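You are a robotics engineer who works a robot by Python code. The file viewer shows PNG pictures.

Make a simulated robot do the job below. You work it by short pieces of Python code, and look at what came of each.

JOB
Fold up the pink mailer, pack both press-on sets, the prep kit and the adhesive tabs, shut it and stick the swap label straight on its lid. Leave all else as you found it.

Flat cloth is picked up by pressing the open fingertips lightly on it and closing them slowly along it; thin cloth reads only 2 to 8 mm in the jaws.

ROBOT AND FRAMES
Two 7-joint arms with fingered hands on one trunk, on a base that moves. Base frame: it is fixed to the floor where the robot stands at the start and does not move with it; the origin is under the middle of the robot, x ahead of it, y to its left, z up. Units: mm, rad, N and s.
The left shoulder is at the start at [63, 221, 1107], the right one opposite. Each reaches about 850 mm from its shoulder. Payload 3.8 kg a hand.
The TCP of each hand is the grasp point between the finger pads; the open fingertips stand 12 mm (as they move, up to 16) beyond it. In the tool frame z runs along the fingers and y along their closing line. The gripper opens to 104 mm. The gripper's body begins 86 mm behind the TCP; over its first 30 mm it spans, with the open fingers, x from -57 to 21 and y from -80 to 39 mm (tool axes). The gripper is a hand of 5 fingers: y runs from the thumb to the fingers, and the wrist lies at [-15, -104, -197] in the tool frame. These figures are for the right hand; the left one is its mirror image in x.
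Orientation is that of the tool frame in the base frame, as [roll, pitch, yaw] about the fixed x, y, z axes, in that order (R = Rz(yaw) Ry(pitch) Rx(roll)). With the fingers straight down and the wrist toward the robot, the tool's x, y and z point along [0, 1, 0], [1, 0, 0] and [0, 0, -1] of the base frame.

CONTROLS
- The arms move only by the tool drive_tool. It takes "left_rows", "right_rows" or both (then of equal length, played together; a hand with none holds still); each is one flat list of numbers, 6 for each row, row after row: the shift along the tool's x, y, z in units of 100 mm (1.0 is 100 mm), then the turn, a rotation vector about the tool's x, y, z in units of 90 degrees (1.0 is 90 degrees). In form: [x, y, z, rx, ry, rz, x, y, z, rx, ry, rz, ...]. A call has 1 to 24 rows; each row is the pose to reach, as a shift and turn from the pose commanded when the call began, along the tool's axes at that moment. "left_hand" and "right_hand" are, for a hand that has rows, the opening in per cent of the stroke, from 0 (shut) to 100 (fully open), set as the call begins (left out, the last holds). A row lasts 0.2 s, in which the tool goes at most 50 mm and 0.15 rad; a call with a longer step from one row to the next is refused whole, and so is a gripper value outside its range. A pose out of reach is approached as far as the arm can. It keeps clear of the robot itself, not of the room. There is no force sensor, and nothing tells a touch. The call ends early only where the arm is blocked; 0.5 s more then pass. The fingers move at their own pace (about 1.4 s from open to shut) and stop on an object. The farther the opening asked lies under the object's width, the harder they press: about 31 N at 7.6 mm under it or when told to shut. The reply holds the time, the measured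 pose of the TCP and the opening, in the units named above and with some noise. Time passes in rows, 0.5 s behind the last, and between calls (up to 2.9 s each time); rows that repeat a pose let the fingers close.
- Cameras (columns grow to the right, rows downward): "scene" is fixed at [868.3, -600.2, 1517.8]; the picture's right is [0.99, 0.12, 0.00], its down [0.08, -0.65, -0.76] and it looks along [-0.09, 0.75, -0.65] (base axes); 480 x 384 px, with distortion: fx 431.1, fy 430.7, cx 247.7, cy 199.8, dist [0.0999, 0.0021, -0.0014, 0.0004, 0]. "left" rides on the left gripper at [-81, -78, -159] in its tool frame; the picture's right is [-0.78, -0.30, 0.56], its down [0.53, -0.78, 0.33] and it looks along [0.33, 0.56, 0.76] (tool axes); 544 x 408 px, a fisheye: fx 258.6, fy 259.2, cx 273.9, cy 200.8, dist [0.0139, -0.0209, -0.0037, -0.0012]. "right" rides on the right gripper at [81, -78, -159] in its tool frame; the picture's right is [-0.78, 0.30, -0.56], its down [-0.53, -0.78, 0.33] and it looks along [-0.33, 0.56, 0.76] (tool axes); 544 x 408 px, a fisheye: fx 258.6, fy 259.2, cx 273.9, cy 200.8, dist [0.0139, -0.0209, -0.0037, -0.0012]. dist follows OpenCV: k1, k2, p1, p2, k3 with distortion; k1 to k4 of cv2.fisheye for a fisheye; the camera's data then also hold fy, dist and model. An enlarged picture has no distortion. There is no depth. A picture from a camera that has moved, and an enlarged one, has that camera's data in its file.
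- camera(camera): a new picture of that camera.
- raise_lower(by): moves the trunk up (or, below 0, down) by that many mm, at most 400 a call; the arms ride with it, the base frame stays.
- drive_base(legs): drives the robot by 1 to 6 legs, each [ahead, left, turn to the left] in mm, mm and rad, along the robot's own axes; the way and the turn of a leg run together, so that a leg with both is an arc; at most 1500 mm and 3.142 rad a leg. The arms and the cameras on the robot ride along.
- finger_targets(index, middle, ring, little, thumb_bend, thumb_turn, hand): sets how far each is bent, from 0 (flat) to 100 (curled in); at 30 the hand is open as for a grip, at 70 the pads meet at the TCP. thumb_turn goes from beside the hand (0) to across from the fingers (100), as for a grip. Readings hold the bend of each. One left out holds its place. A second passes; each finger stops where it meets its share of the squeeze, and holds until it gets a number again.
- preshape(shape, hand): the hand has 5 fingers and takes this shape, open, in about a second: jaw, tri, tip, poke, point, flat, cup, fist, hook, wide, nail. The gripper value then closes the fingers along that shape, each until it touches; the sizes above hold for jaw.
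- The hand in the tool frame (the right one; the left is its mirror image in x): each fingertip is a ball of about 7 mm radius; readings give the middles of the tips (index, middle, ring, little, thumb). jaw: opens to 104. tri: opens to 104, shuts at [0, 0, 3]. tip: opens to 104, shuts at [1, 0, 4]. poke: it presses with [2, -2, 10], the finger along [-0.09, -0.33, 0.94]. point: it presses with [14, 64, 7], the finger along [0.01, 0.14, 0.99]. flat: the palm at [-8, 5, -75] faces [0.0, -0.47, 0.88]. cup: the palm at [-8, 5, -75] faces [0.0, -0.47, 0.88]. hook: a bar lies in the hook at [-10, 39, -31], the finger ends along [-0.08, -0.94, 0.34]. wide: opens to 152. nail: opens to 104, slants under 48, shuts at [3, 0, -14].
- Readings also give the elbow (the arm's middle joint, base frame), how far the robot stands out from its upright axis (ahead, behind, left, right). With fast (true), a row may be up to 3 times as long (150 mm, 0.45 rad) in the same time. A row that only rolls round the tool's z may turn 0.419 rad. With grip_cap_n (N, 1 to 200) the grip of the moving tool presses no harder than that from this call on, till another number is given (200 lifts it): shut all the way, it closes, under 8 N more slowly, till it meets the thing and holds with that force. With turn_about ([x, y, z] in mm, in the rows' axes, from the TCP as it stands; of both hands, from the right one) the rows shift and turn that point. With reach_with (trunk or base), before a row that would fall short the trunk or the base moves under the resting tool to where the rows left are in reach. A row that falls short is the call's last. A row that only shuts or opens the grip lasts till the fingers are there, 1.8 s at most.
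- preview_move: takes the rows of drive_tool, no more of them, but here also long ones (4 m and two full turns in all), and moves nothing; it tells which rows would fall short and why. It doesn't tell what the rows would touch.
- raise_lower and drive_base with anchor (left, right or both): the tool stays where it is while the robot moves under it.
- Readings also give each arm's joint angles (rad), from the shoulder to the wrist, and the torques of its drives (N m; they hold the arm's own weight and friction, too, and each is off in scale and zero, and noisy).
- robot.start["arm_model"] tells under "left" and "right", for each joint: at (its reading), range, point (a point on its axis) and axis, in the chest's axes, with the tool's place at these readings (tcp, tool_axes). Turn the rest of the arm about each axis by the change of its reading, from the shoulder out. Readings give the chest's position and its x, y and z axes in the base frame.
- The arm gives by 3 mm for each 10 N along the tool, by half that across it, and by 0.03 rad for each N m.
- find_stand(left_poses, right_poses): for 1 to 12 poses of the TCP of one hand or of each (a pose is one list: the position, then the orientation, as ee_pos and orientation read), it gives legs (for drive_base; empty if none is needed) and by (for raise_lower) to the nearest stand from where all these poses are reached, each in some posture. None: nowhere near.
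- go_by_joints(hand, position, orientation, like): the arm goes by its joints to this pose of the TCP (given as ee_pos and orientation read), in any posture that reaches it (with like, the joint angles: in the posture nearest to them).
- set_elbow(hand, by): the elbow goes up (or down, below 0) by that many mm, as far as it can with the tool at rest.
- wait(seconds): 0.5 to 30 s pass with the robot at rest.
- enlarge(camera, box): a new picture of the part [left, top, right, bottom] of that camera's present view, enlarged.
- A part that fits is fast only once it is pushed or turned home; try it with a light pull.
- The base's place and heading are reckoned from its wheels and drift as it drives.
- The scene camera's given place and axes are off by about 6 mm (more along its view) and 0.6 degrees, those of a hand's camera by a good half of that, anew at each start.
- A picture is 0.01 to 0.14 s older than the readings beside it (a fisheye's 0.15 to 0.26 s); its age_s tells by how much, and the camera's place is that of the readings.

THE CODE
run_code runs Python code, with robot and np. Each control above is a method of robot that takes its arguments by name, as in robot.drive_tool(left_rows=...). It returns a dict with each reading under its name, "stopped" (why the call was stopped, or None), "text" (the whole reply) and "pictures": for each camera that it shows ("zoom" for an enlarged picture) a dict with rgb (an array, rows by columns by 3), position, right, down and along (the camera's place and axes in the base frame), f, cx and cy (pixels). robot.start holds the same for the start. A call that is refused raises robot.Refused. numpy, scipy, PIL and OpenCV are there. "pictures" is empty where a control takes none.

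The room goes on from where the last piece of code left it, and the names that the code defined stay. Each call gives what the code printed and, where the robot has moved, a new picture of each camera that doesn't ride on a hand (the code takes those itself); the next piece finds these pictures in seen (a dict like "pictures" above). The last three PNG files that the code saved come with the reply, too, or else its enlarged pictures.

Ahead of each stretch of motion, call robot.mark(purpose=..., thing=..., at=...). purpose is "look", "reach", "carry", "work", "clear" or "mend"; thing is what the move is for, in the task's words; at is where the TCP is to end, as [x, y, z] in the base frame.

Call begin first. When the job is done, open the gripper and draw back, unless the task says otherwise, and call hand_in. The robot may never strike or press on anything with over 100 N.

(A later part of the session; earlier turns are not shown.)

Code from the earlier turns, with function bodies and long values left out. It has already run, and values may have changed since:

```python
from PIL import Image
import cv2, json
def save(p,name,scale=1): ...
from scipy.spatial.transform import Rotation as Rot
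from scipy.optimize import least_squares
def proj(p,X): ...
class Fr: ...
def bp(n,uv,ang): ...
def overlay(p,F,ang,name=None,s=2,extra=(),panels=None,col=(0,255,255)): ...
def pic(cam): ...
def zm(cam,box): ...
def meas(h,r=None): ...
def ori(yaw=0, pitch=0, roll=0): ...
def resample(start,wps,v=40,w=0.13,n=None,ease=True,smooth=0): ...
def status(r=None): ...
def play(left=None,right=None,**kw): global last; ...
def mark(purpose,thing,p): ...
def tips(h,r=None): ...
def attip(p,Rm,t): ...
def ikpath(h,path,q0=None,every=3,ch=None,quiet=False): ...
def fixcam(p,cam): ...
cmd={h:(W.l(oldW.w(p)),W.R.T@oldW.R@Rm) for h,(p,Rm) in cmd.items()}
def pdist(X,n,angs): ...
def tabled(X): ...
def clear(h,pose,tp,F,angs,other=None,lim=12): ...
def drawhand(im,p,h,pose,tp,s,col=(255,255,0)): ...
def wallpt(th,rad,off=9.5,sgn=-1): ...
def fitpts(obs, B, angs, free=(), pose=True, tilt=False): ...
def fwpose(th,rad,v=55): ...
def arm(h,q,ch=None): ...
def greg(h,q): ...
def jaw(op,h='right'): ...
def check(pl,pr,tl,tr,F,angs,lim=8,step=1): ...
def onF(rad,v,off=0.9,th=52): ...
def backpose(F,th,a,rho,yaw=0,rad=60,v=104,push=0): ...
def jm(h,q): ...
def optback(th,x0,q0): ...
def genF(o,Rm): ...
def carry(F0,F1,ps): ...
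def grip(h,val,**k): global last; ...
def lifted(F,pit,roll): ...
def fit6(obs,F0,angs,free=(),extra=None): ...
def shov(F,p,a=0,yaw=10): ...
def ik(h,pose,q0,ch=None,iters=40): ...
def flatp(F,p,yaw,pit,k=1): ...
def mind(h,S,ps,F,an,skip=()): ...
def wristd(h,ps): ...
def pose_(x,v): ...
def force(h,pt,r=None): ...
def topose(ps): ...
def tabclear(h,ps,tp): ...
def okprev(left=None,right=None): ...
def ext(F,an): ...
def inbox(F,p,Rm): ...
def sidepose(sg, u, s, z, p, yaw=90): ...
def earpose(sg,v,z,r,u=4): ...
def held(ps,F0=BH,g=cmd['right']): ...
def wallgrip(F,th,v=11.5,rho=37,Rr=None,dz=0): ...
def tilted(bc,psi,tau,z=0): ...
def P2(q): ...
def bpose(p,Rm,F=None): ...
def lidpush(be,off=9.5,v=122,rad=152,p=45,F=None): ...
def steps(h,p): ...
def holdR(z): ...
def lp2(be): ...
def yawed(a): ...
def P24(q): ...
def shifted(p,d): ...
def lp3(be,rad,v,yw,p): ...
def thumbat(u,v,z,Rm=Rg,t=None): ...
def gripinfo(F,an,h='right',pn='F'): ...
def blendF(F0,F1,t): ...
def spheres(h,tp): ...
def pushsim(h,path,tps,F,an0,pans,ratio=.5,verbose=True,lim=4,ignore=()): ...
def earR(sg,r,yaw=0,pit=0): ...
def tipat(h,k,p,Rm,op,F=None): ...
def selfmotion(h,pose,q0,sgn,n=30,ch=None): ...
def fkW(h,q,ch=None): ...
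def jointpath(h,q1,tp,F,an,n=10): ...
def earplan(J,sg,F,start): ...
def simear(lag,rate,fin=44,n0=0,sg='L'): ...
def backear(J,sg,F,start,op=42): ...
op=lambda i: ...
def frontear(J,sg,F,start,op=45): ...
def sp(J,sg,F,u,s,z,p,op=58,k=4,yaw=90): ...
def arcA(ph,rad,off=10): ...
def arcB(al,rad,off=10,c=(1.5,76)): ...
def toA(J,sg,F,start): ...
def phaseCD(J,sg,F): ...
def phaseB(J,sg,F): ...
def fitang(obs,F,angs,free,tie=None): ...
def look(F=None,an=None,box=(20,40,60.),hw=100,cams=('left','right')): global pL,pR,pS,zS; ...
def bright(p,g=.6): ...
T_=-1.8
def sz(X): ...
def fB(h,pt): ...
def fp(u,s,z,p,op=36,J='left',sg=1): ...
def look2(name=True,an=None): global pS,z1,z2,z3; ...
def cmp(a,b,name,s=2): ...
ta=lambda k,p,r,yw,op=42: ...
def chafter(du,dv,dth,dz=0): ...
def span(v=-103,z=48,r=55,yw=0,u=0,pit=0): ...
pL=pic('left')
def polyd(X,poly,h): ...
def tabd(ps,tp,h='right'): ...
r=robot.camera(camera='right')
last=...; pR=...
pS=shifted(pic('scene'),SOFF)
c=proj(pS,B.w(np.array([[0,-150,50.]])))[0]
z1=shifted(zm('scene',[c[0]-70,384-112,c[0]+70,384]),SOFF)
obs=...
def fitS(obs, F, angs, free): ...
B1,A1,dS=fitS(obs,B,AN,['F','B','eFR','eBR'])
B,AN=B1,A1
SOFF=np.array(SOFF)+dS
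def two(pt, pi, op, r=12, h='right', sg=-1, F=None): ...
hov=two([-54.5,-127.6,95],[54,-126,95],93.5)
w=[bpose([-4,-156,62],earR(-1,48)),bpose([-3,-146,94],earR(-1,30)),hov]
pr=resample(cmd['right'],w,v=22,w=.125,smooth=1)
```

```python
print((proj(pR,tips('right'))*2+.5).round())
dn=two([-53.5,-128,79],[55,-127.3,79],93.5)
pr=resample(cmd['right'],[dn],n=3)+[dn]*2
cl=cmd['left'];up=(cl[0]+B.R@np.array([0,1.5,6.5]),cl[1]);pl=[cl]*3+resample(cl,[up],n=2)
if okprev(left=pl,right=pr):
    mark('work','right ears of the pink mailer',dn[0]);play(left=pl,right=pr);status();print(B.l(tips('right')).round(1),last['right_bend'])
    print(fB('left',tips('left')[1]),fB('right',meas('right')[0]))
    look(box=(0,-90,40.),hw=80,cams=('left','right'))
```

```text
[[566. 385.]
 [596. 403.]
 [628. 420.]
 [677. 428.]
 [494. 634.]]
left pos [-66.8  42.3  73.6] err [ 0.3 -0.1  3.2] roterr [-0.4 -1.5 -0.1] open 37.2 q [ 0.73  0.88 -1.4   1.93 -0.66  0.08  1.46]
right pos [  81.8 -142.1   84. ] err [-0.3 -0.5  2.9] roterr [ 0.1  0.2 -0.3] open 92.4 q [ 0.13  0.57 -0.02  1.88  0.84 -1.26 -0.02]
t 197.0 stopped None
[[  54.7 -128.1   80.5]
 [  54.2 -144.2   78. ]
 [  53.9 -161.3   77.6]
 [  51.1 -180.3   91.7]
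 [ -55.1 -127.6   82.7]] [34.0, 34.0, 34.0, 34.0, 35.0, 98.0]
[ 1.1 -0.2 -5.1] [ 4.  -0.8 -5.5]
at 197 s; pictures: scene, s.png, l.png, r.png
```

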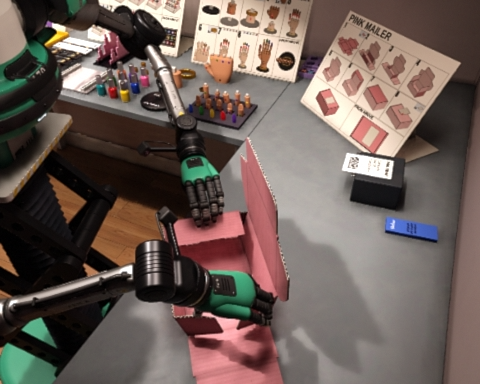

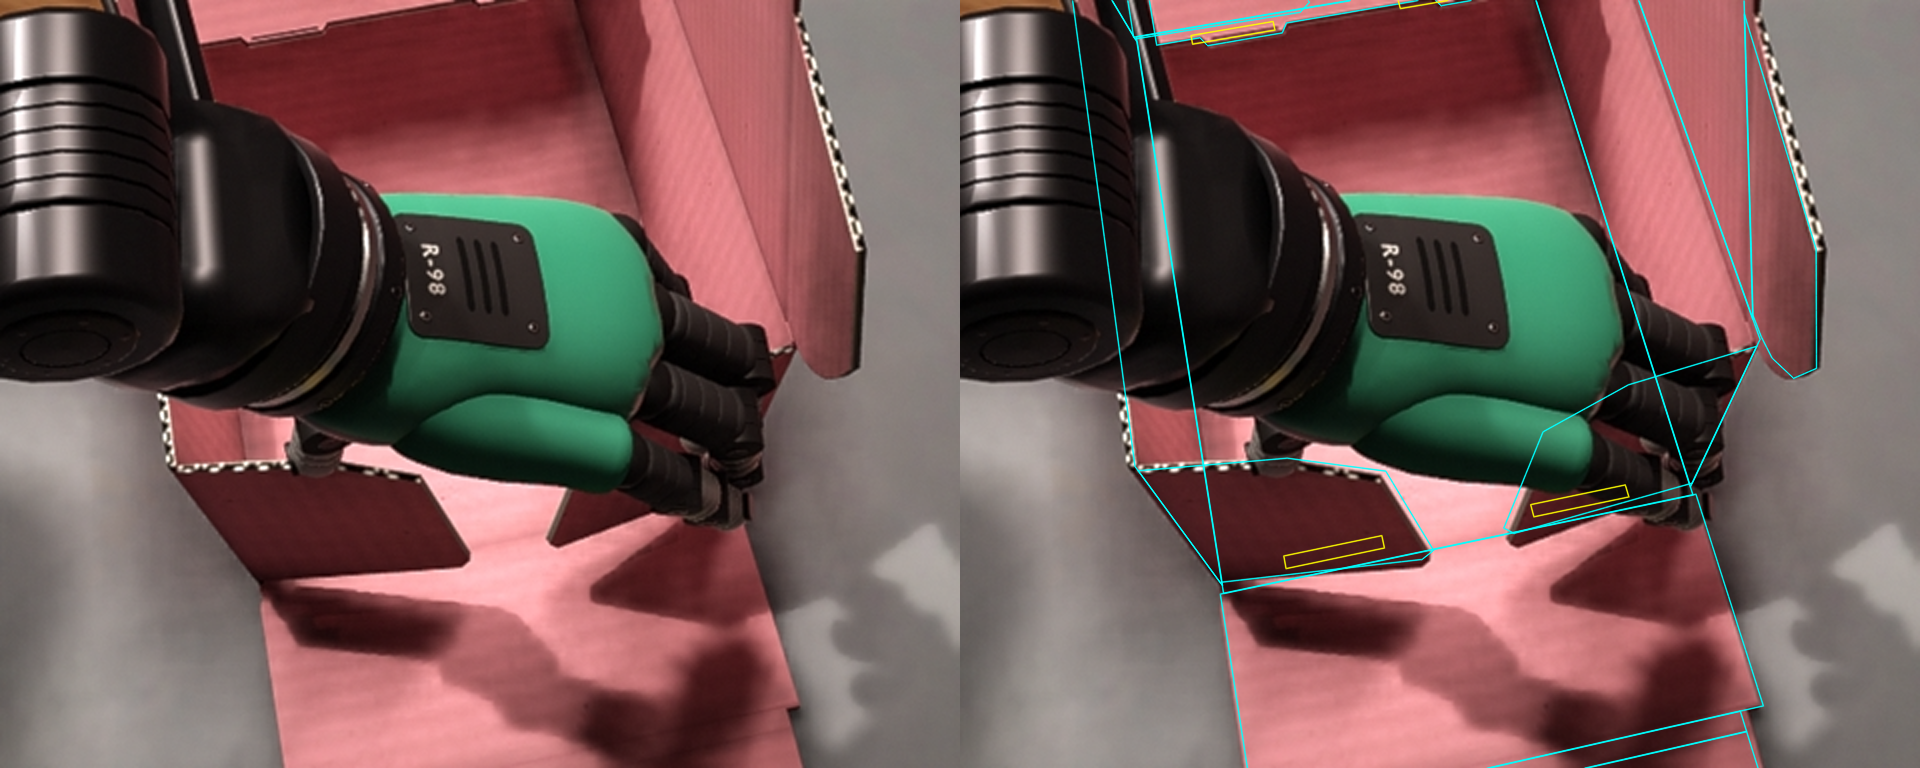

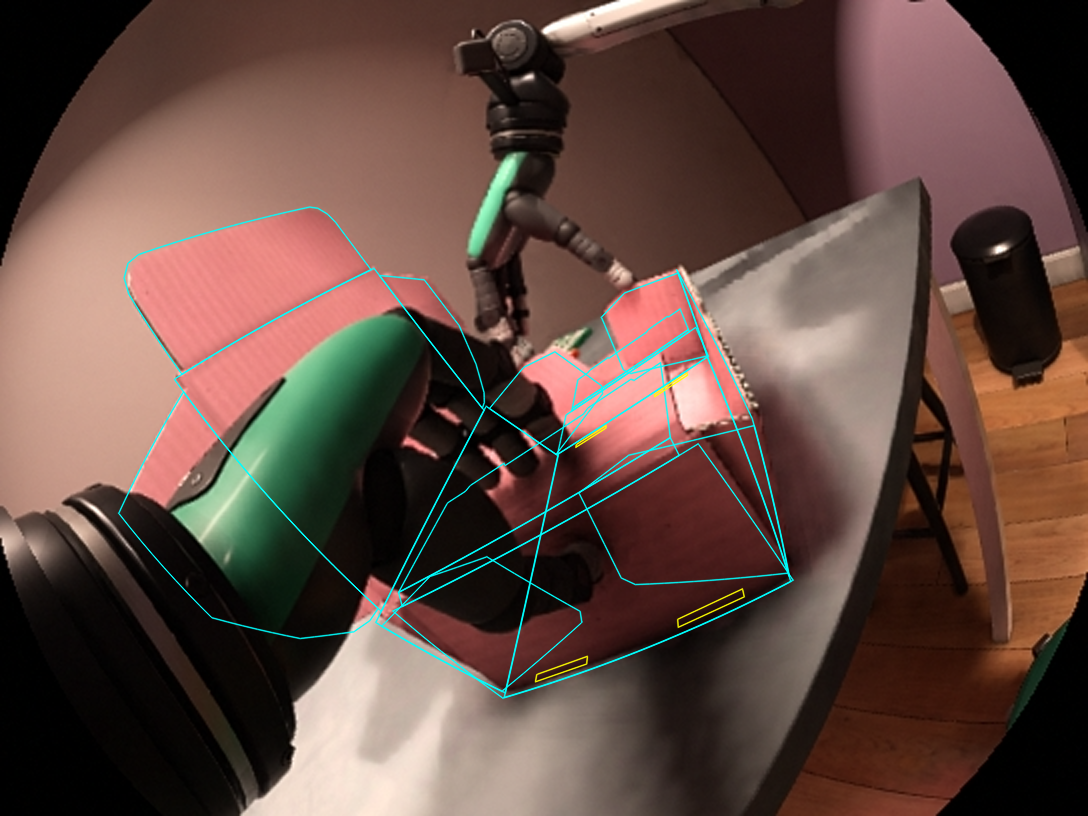

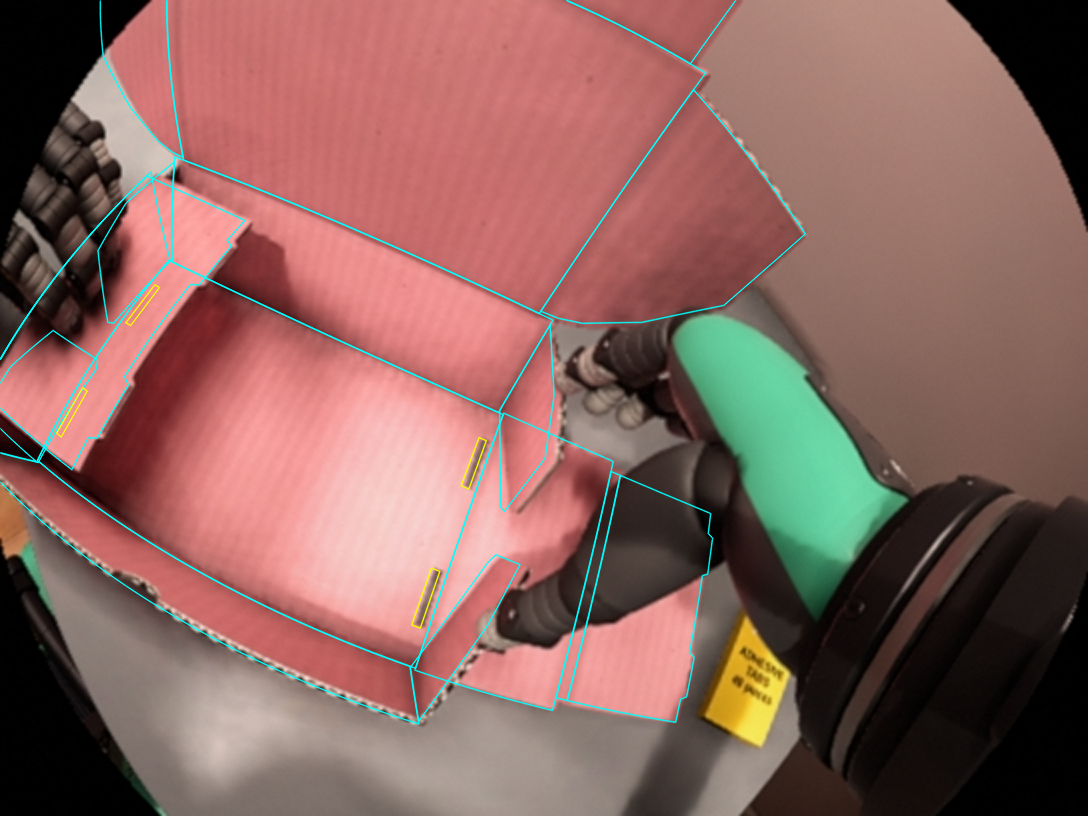

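```python
T=tips('right');ims=[]
for k in (0,4):
    c=proj(pR,T[k:k+1])[0];z_=zm('right',[c[0]-45,c[1]-45,c[0]+45,c[1]+45]);im=np.ascontiguousarray(bright(z_)['rgb'])
    q=proj(z_,T[k:k+1])[0];cv2.circle(im,(int(q[0]),int(q[1])),int(7.5*z_['f']/np.linalg.norm(T[k]-z_['position'])),(255,255,0),1);ims.append(im)
    if k==0: zi=z_
    else: zt=z_
Image.fromarray(np.hstack(ims)).resize((1632,816)).save('r.png')
c=proj(pL,T[[0,4]]).mean(0);z_=zm('left',[c[0]-45,c[1]-45,c[0]+45,c[1]+45]);save(bright(z_),'l.png',2)
```

```text
at 197 s; pictures: r.png, l.png
```

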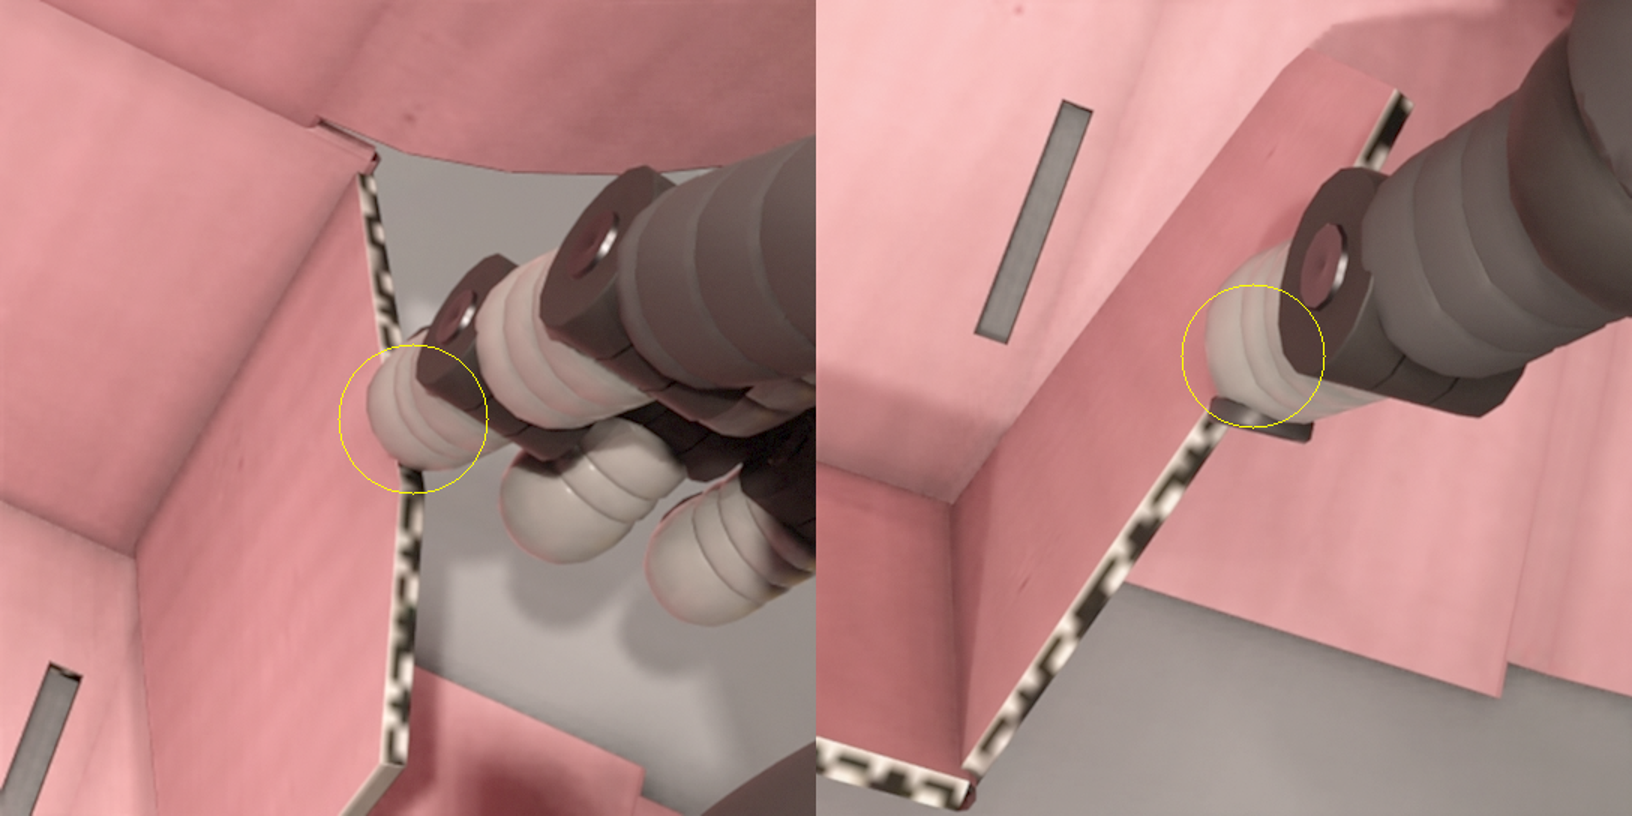

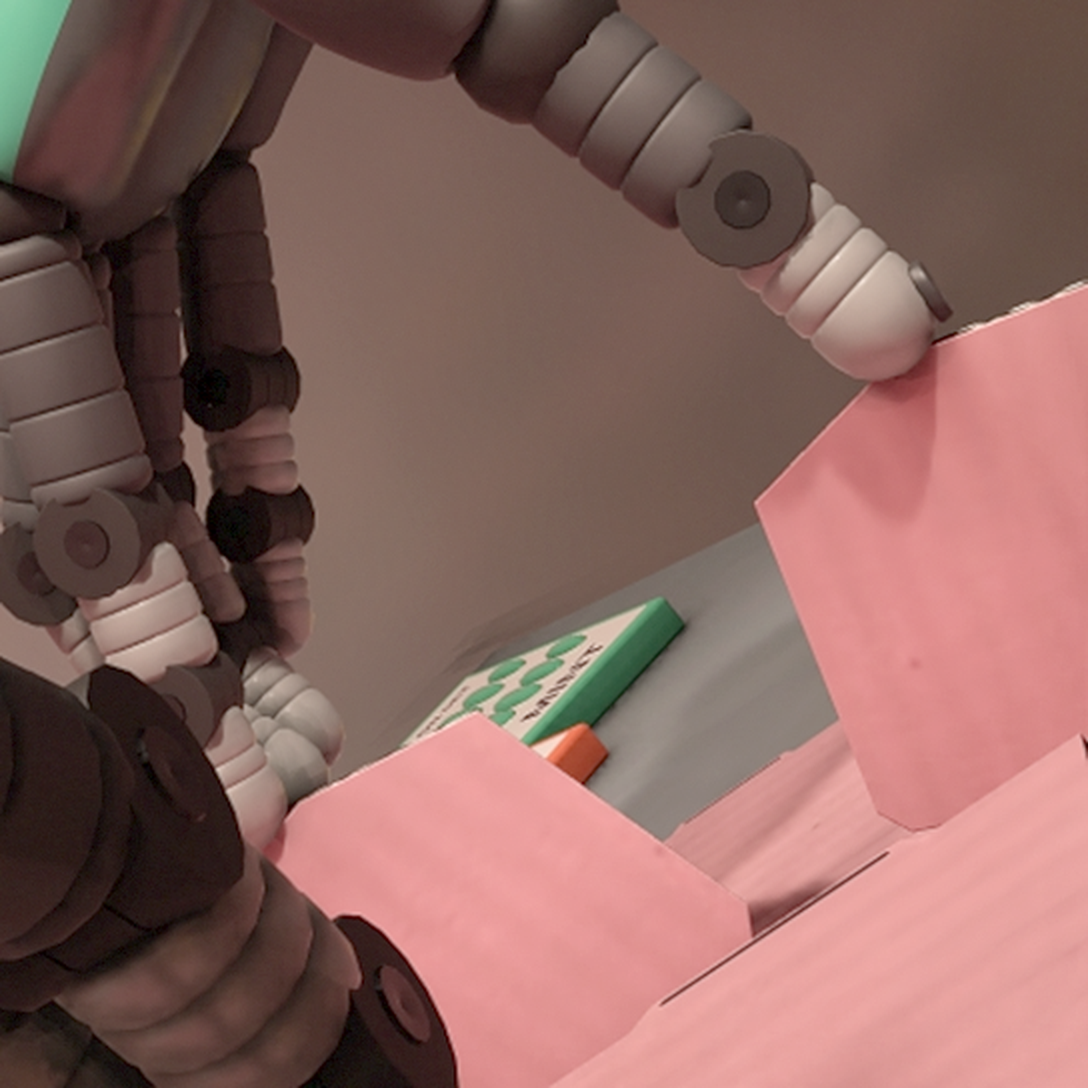

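```python
dn=two([-46,-127.5,74],[47,-127,73.5],78,r=19)
pr=[dn]*3;print(steps('right',pr))
if okprev(right=pr):
    mark('work','front and back walls of the pink mailer',dn[0]);play(right=pr,right_hand=75);status();print(B.l(tips('right')).round(1),last['right_bend'])
    print(fB('left',tips('left')[1]),fB('right',meas('right')[0]))
    look(an=dict(AN,F=81,B=81),box=(0,-30,40.),hw=100,cams=('left','right'))
```

```text
(np.float64(5.2), np.float64(0.123))
left pos [-67.4  42.4  71.1] err [-0.2 -0.   0.7] roterr [-0.3 -1.1 -0.2] open 38.1 q [ 0.74  0.88 -1.41  1.93 -0.65  0.08  1.46]
right pos [  81.2 -139.7   78.6] err [-0.8  2.   2.7] roterr [ 0.3 -0.2 -0.2] open 44.2 q [ 0.14  0.55  0.02  1.8   0.95 -1.26 -0.05]
t 198.1 stopped None
[[  32.6 -123.7   75.3]
 [  38.6 -140.9   70.7]
 [  45.2 -157.8   69. ]
 [  46.2 -176.4   78.3]
 [ -13.8 -125.5   78.7]] [51.0, 45.0, 40.0, 41.0, 61.0, 100.0]
[ 0.8 -2.2 -1.1] [ 1.8 -0.8 -5.9]
at 199 s; pictures: scene, s.png, l.png, r.png
```

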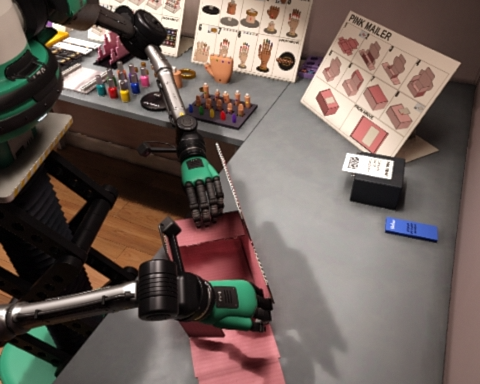

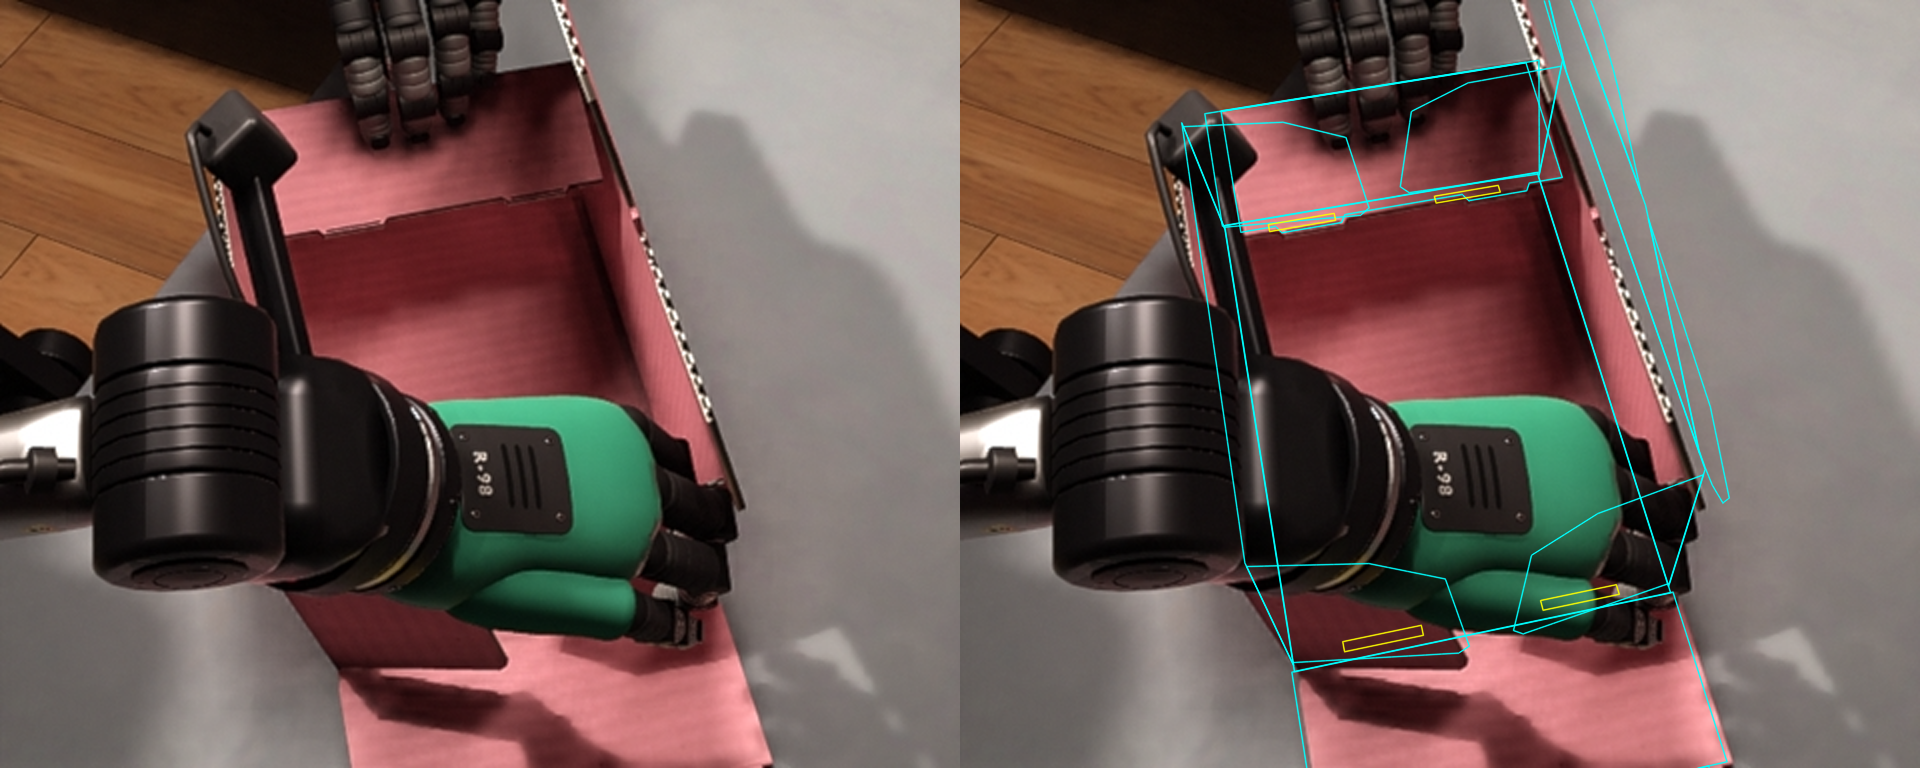

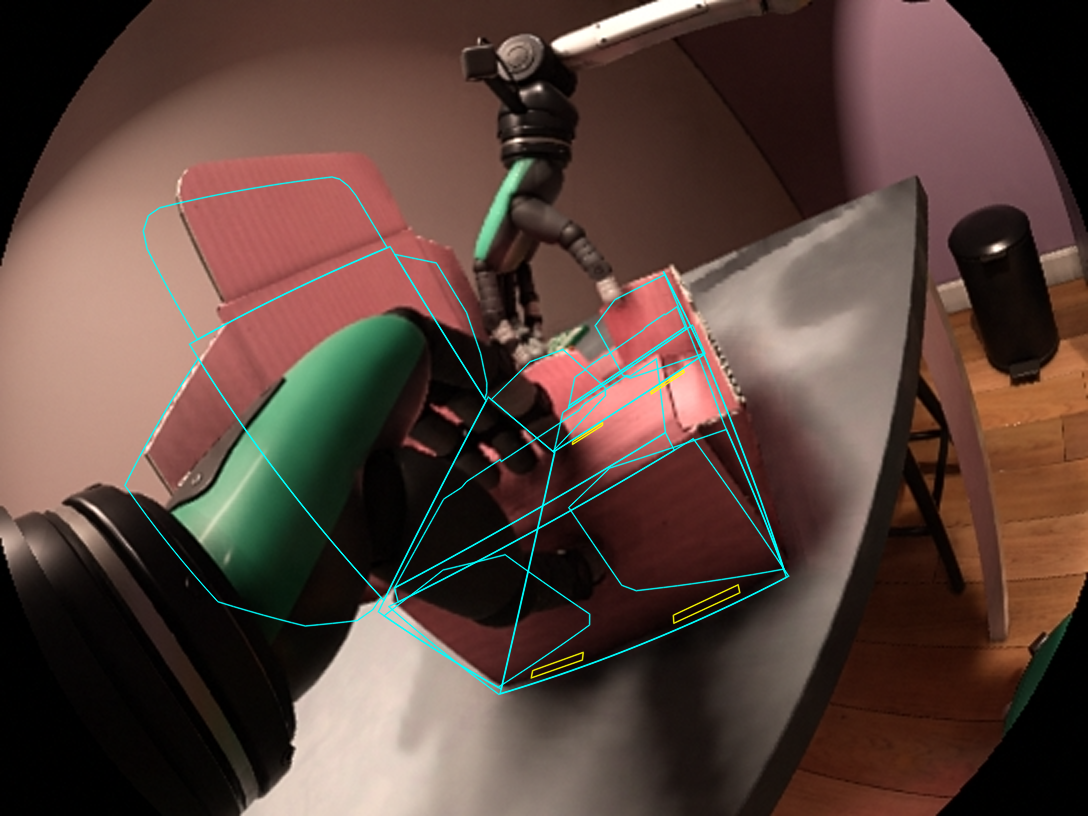

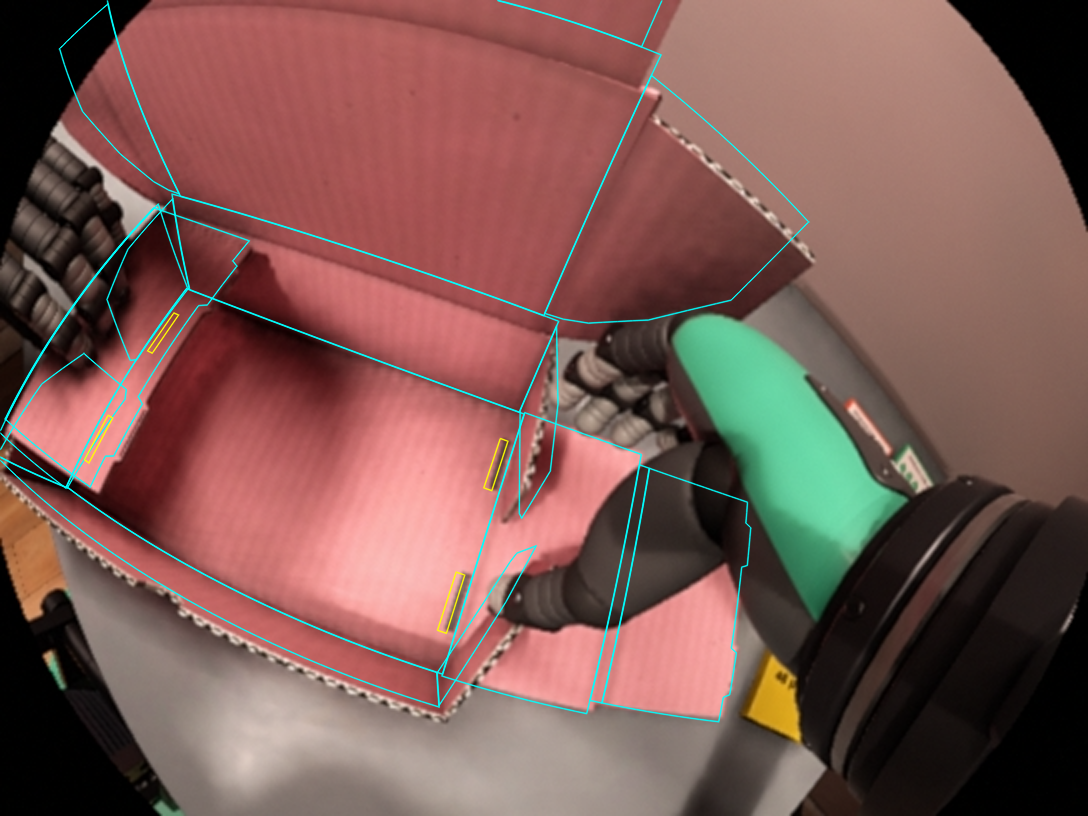

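```python
last=robot.wait(seconds=.5);status();print(B.l(tips('right')).round(1),last['right_bend'],last['right_fingertips'])
print(fB('left',tips('left')[1]),fB('right',meas('right')[0]))
pR=pic('right');pL=pic('left');T=tips('right')
c=proj(pR,T[[0,4]]).mean(0);zr=zm('right',[c[0]-110,c[1]-110,c[0]+110,c[1]+110]);save(bright(zr),'r.png',2)
c=proj(pL,T[[0,4]]).mean(0);zl=zm('left',[c[0]-40,c[1]-60,c[0]+120,c[1]+100]);save(bright(zl),'l.png',2)
pS=shifted(pic('scene'),SOFF);c=proj(pS,B.w(np.array([[0,0,50.]])))[0];zS=shifted(zm('scene',[c[0]-90,c[1]-72,c[0]+90,c[1]+72]),SOFF);save(bright(zS),'s.png',2)
```

```text
left pos [-67.8  42.7  71.4] err [-0.7  0.3  1. ] roterr [-0.6 -1.2 -0.3] open 37.5 q [ 0.73  0.87 -1.4   1.93 -0.65  0.08  1.46]
right pos [  81.5 -141.4   76.5] err [-0.5  0.2  0.6] roterr [ 0.1  0.  -0.2] open 78.0 q [ 0.13  0.55  0.02  1.8   0.95 -1.26 -0.05]
t 199.2 stopped None
[[  45.7 -127.1   73.1]
 [  45.7 -143.3   68.5]
 [  45.9 -159.5   67.5]
 [  44.4 -179.    74.9]
 [ -47.1 -126.9   74.6]] [40.0, 40.0, 40.0, 41.0, 40.0, 99.0] [[5.5, 44.7, 4.5], [-11.3, 45.8, 3.6], [-26.9, 47.2, -0.8], [-43.0, 46.8, -14.2], [-0.4, -47.9, 2.9]]
[ 0.9 -2.6 -1.3] [ 2.  -0.3 -2. ]
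at 199 s; pictures: scene, r.png, l.png, s.png
```

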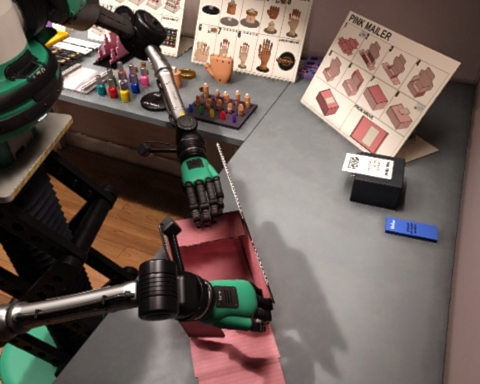

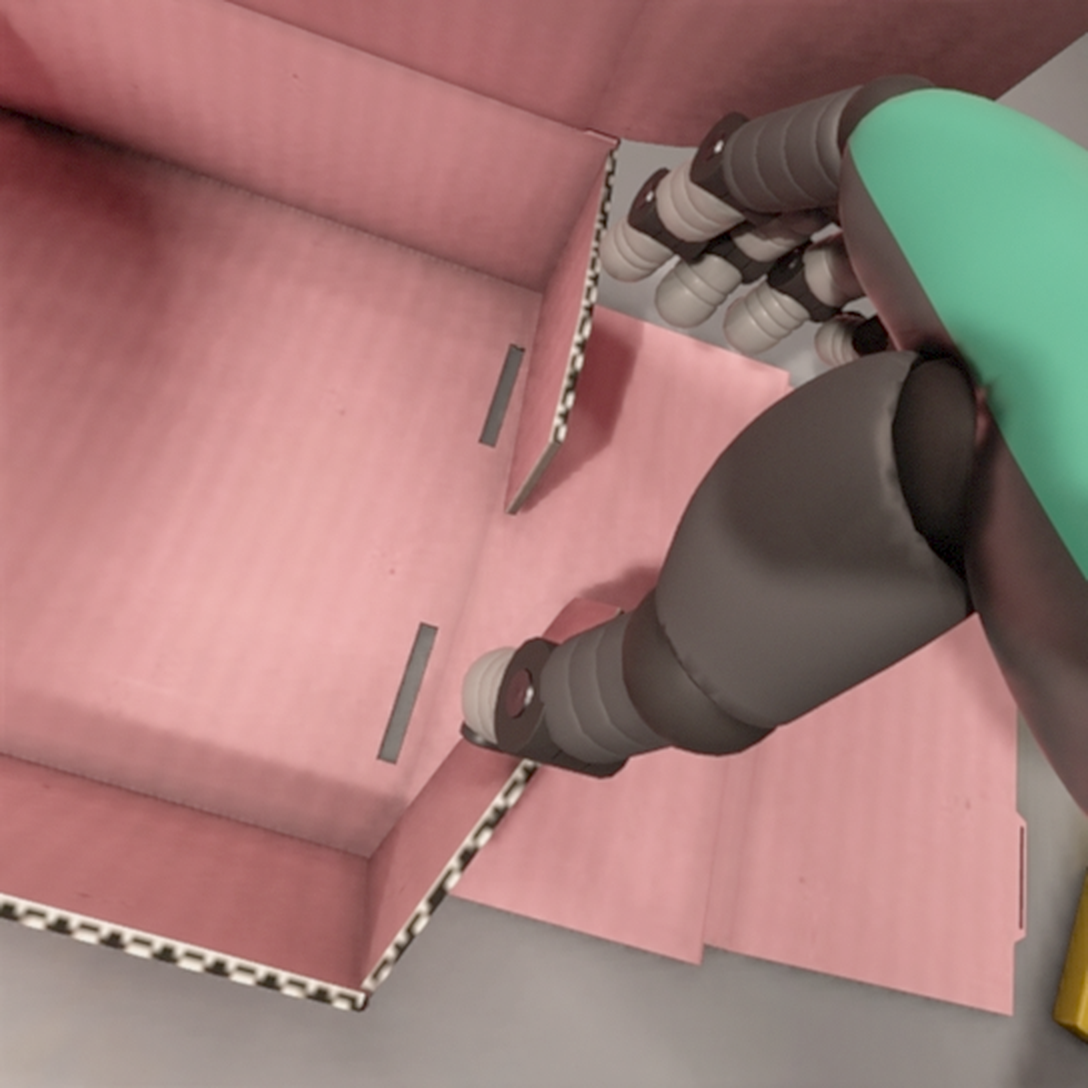

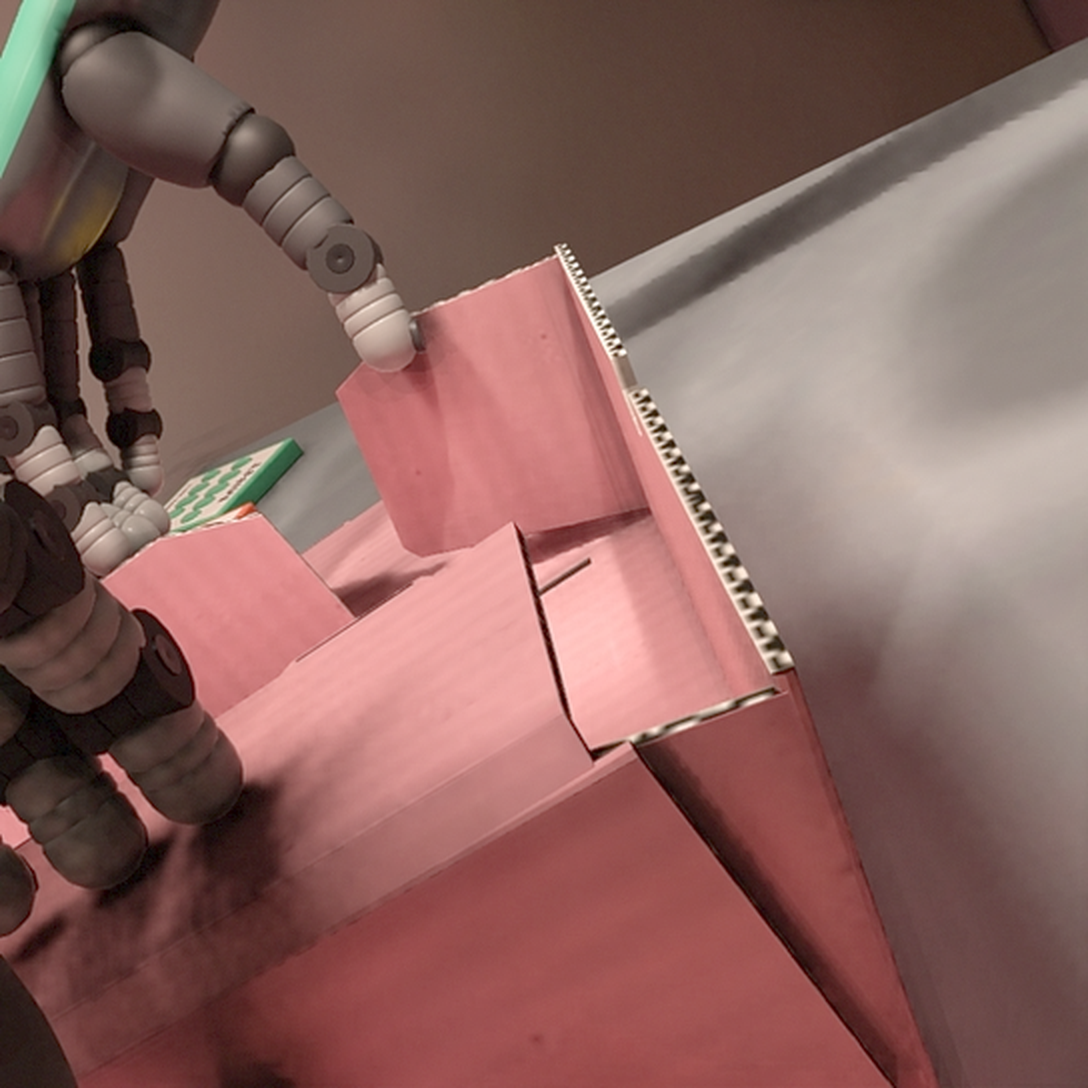

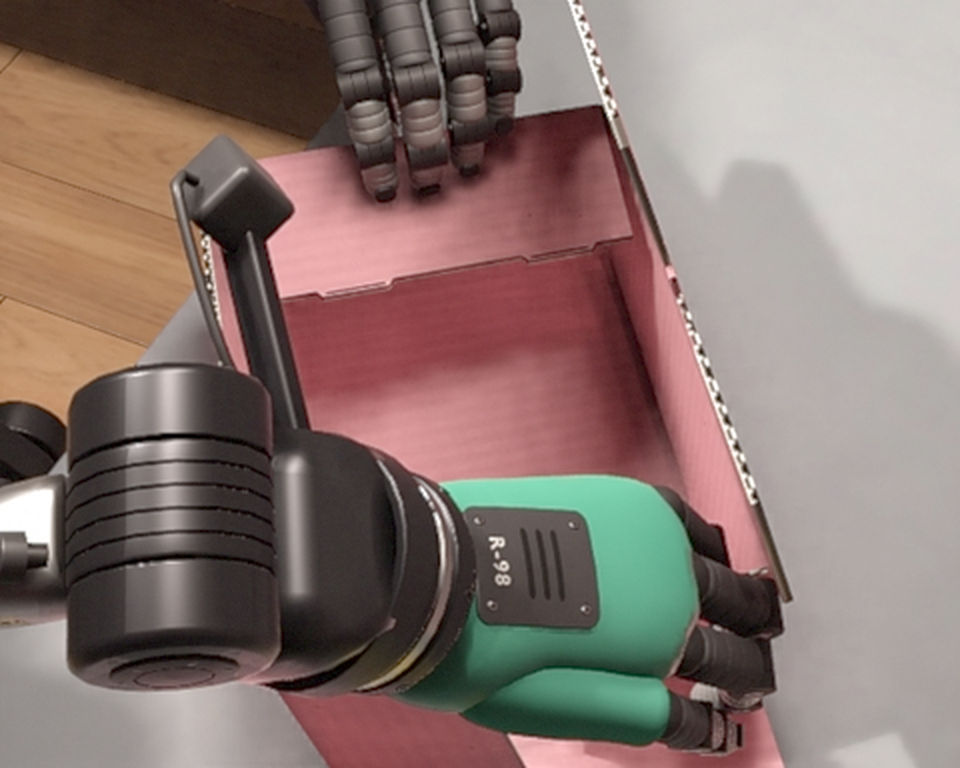

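```python
obs=[(zr,'base',[39.2,-112.25],P2((502,394))),(zr,'base',[-39.2,-112.25],P2((407,693))),(zr,'F',[-147.5,-115.7,-.9],P2((363,1003))),(zr,'eBR',[145,-115.5,-.9],P2((614,155))),(zr,'eBR',[129.2,-185.4,-.9],P2((558,437))),(zr,'eBR',[81.8,-185.4,-.9],P2((513,511))),(zr,'oR',[-75.5,-192.4],P2((700,963))),(zr,'oR',[75.5,-192.4],P2((789,373))),(zr,'iR',[-68.4,-270],P2((1012,1015))),(zr,'eFR',[-81.6,-185.5],P2((581,597))),
(zl,'F',[-147.5,-115.7,-.9],P2((561,245))),(zl,'F',[-147.5,115.7,-.9],P2((780,670))),(zl,'eFR',[-129.2,-185.5],P2((337,388))),(zl,'eBR',[129.2,-185.4],P2((257,512))),(zl,'iL',[-68.4,270,T_],P2((514,522))),(zl,'sL',[-68.4,199,T_],P2((566,713))),(zl,'oL',[-75.5,192.4,T_],P2((637,750))),
(zS,'iL',[68.4,270,T_],P2((632,237))),(zS,'lid',[292.3,-108,-.9],P2((671,272))),(zS,'dR',[211.1,-171.4,-.9],P2((788,598))),(zS,'dR',[262.9,-171.1,-.9],P2((756,503)))]
B1,A1,dS=fitS(obs,B,dict(AN,B=87),['F','B','eFR','eBR','lid','oL','sL','iL'])
overlay(bright(zr),B1,A1,'r.png',2);overlay(bright(zl),B1,A1,'l.png',2);overlay(bright(shifted(zS,dS)),B1,A1,'s.png',2)
```

```text
pose [  7.4 -37.9] 35.6 dS [-0.4 -1.7 -0.9] {'F': 76.8, 'B': 87.7, 'eFR': 66.7, 'eBR': 84.1, 'lid': 16.4, 'oL': 91.0, 'sL': 70.8, 'iL': 20.9} res [0.6 0.2 2.1 2.8 1.4 0.6 0.9 0.8 1.2 1.9 2.  1.6 2.5 2.  0.4 2.1 0.3 0.5
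 1.5 0.5 1.3]
at 199 s; pictures: r.png, l.png, s.png
```

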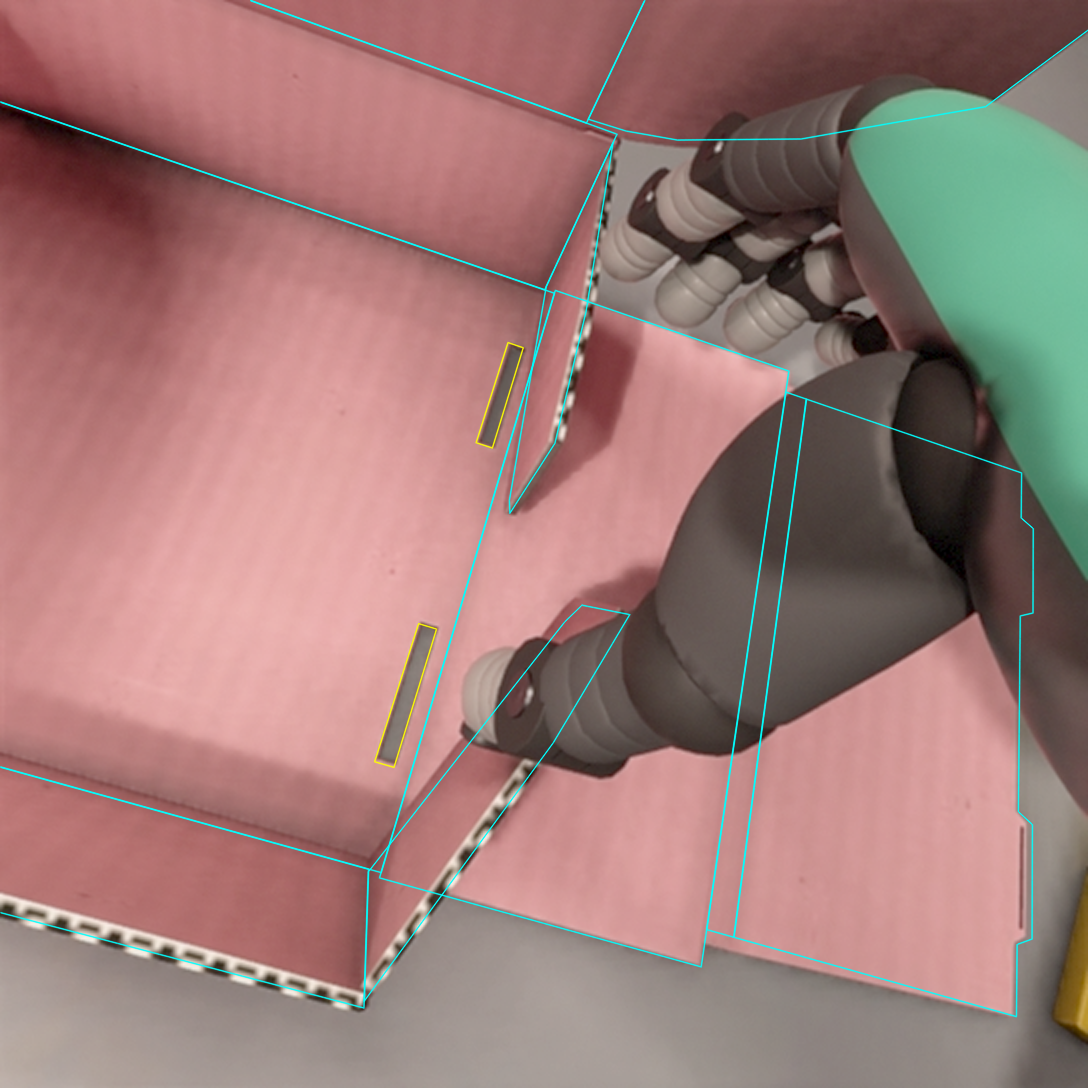

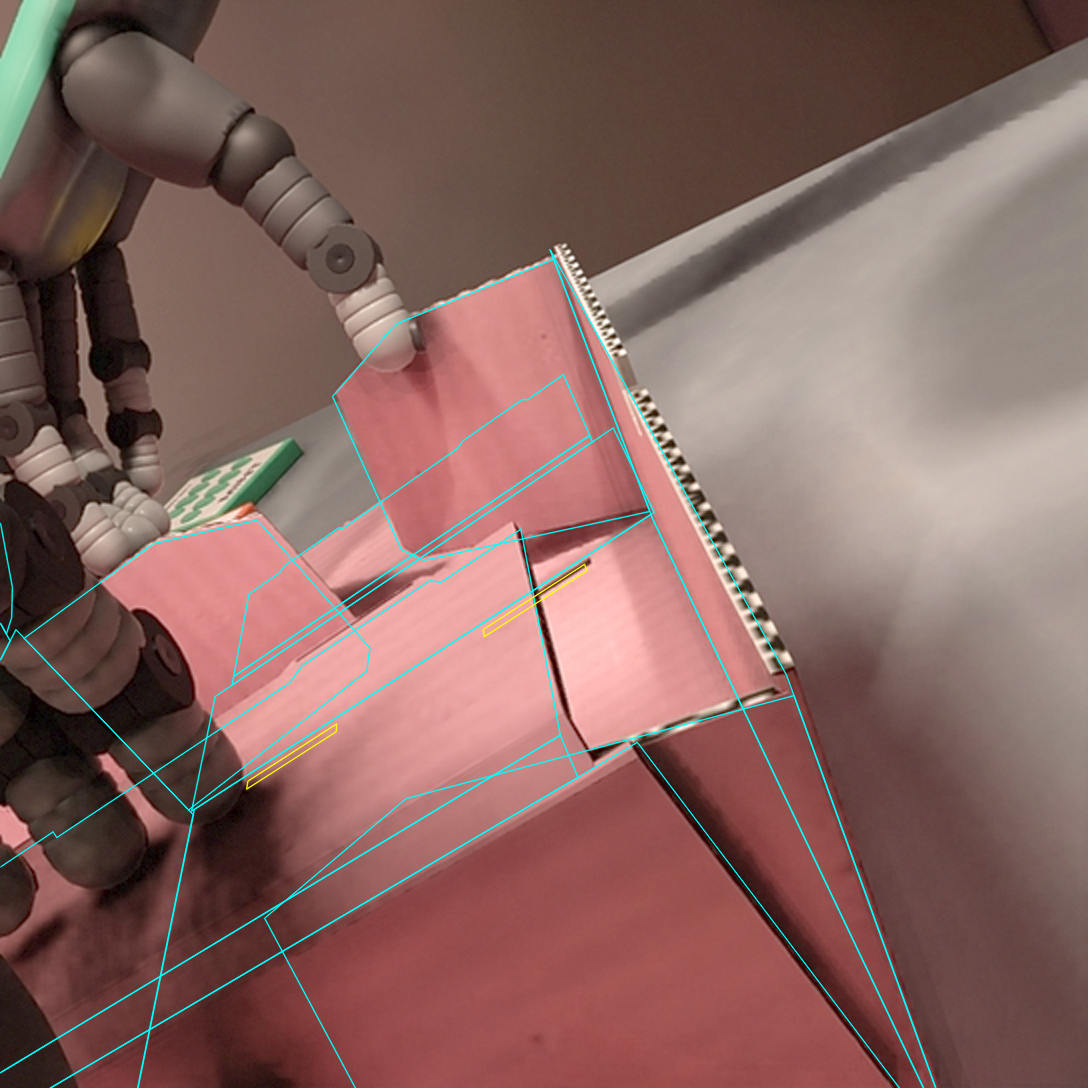

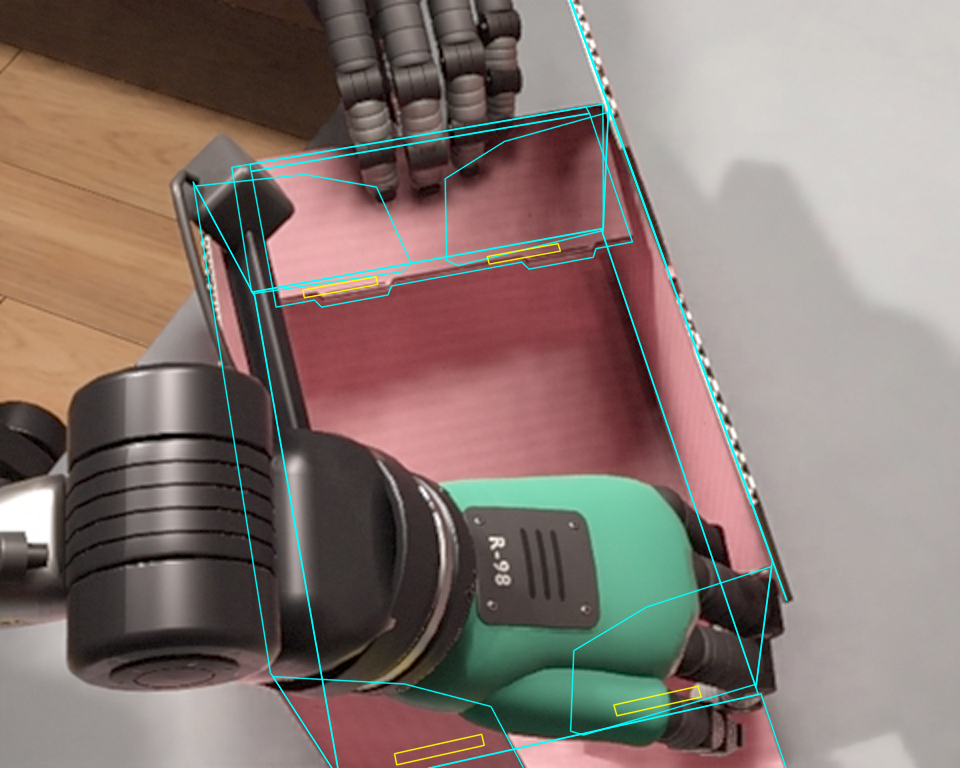

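```python
B,AN=B1,dict(A1,sL=60,iL=31);SOFF=SOFF+dS*.5
pb=B.l(cmd['right'][0]);Rb=B.R.T@cmd['right'][1];print(pb.round(1))
w=[bpose(pb+[0,0,10],Rb),bpose(pb+[-8,6,22],Rb),bpose([-50,-90,100],earR(-1,9,0,2)),bpose([-84,-48,92],ori(0,4)),bpose([-87,-42,70],ori(0,4)),bpose([-85.5,-42,46],ori(0,4))]
pr=resample(cmd['right'],w,v=20,smooth=1);print(len(pr),steps('right',pr))
for i,p_ in enumerate(pr): print(i,B.l(p_[0]).round(),clear('right',p_,jaw(78),B,AN,('left',meas('left'),last['left_fingertips']),9))
if okprev(right=pr):
    mark('reach','front wall of the pink mailer',pr[-1][0]);play(right=pr);status()
    print(fB('left',tips('left')[1]))
    look(box=(0,20,40.),hw=100)
```

```text
[   0.3 -127.8   75.9]
11 (np.float64(17.8), np.float64(0.066))
0 [  -2. -126.   86.] dR/middle:3 eBR/index:6 eFR/thumb:7
1 [ -11. -120.   95.] dR/middle:9
2 [ -24. -110.   99.] 
3 [-38. -99.  99.] 
4 [-51. -87.  99.] 
5 [-63. -74.  97.] 
6 [-74. -61.  94.] 
7 [-82. -50.  87.] 
8 [-86. -44.  73.] 
9 [-86. -42.  58.] 
10 [-85. -42.  46.] 
left pos [-68.4  42.6  71.4] err [-1.2  0.2  1. ] roterr [-0.6 -1.2 -0.3] open 38.5 q [ 0.72  0.87 -1.4   1.92 -0.66  0.08  1.46]
right pos [ -38.3 -122.9   47.3] err [-0.6 -1.1  1.3] roterr [-0.   0.3 -0.3] open 78.8 q [-0.37  0.52 -0.05  2.3   0.44 -1.06  0.04]
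t 202.6 stopped None
[ 1.4 -2.8 -1.5]
at 203 s; pictures: scene, s.png, l.png, r.png
```

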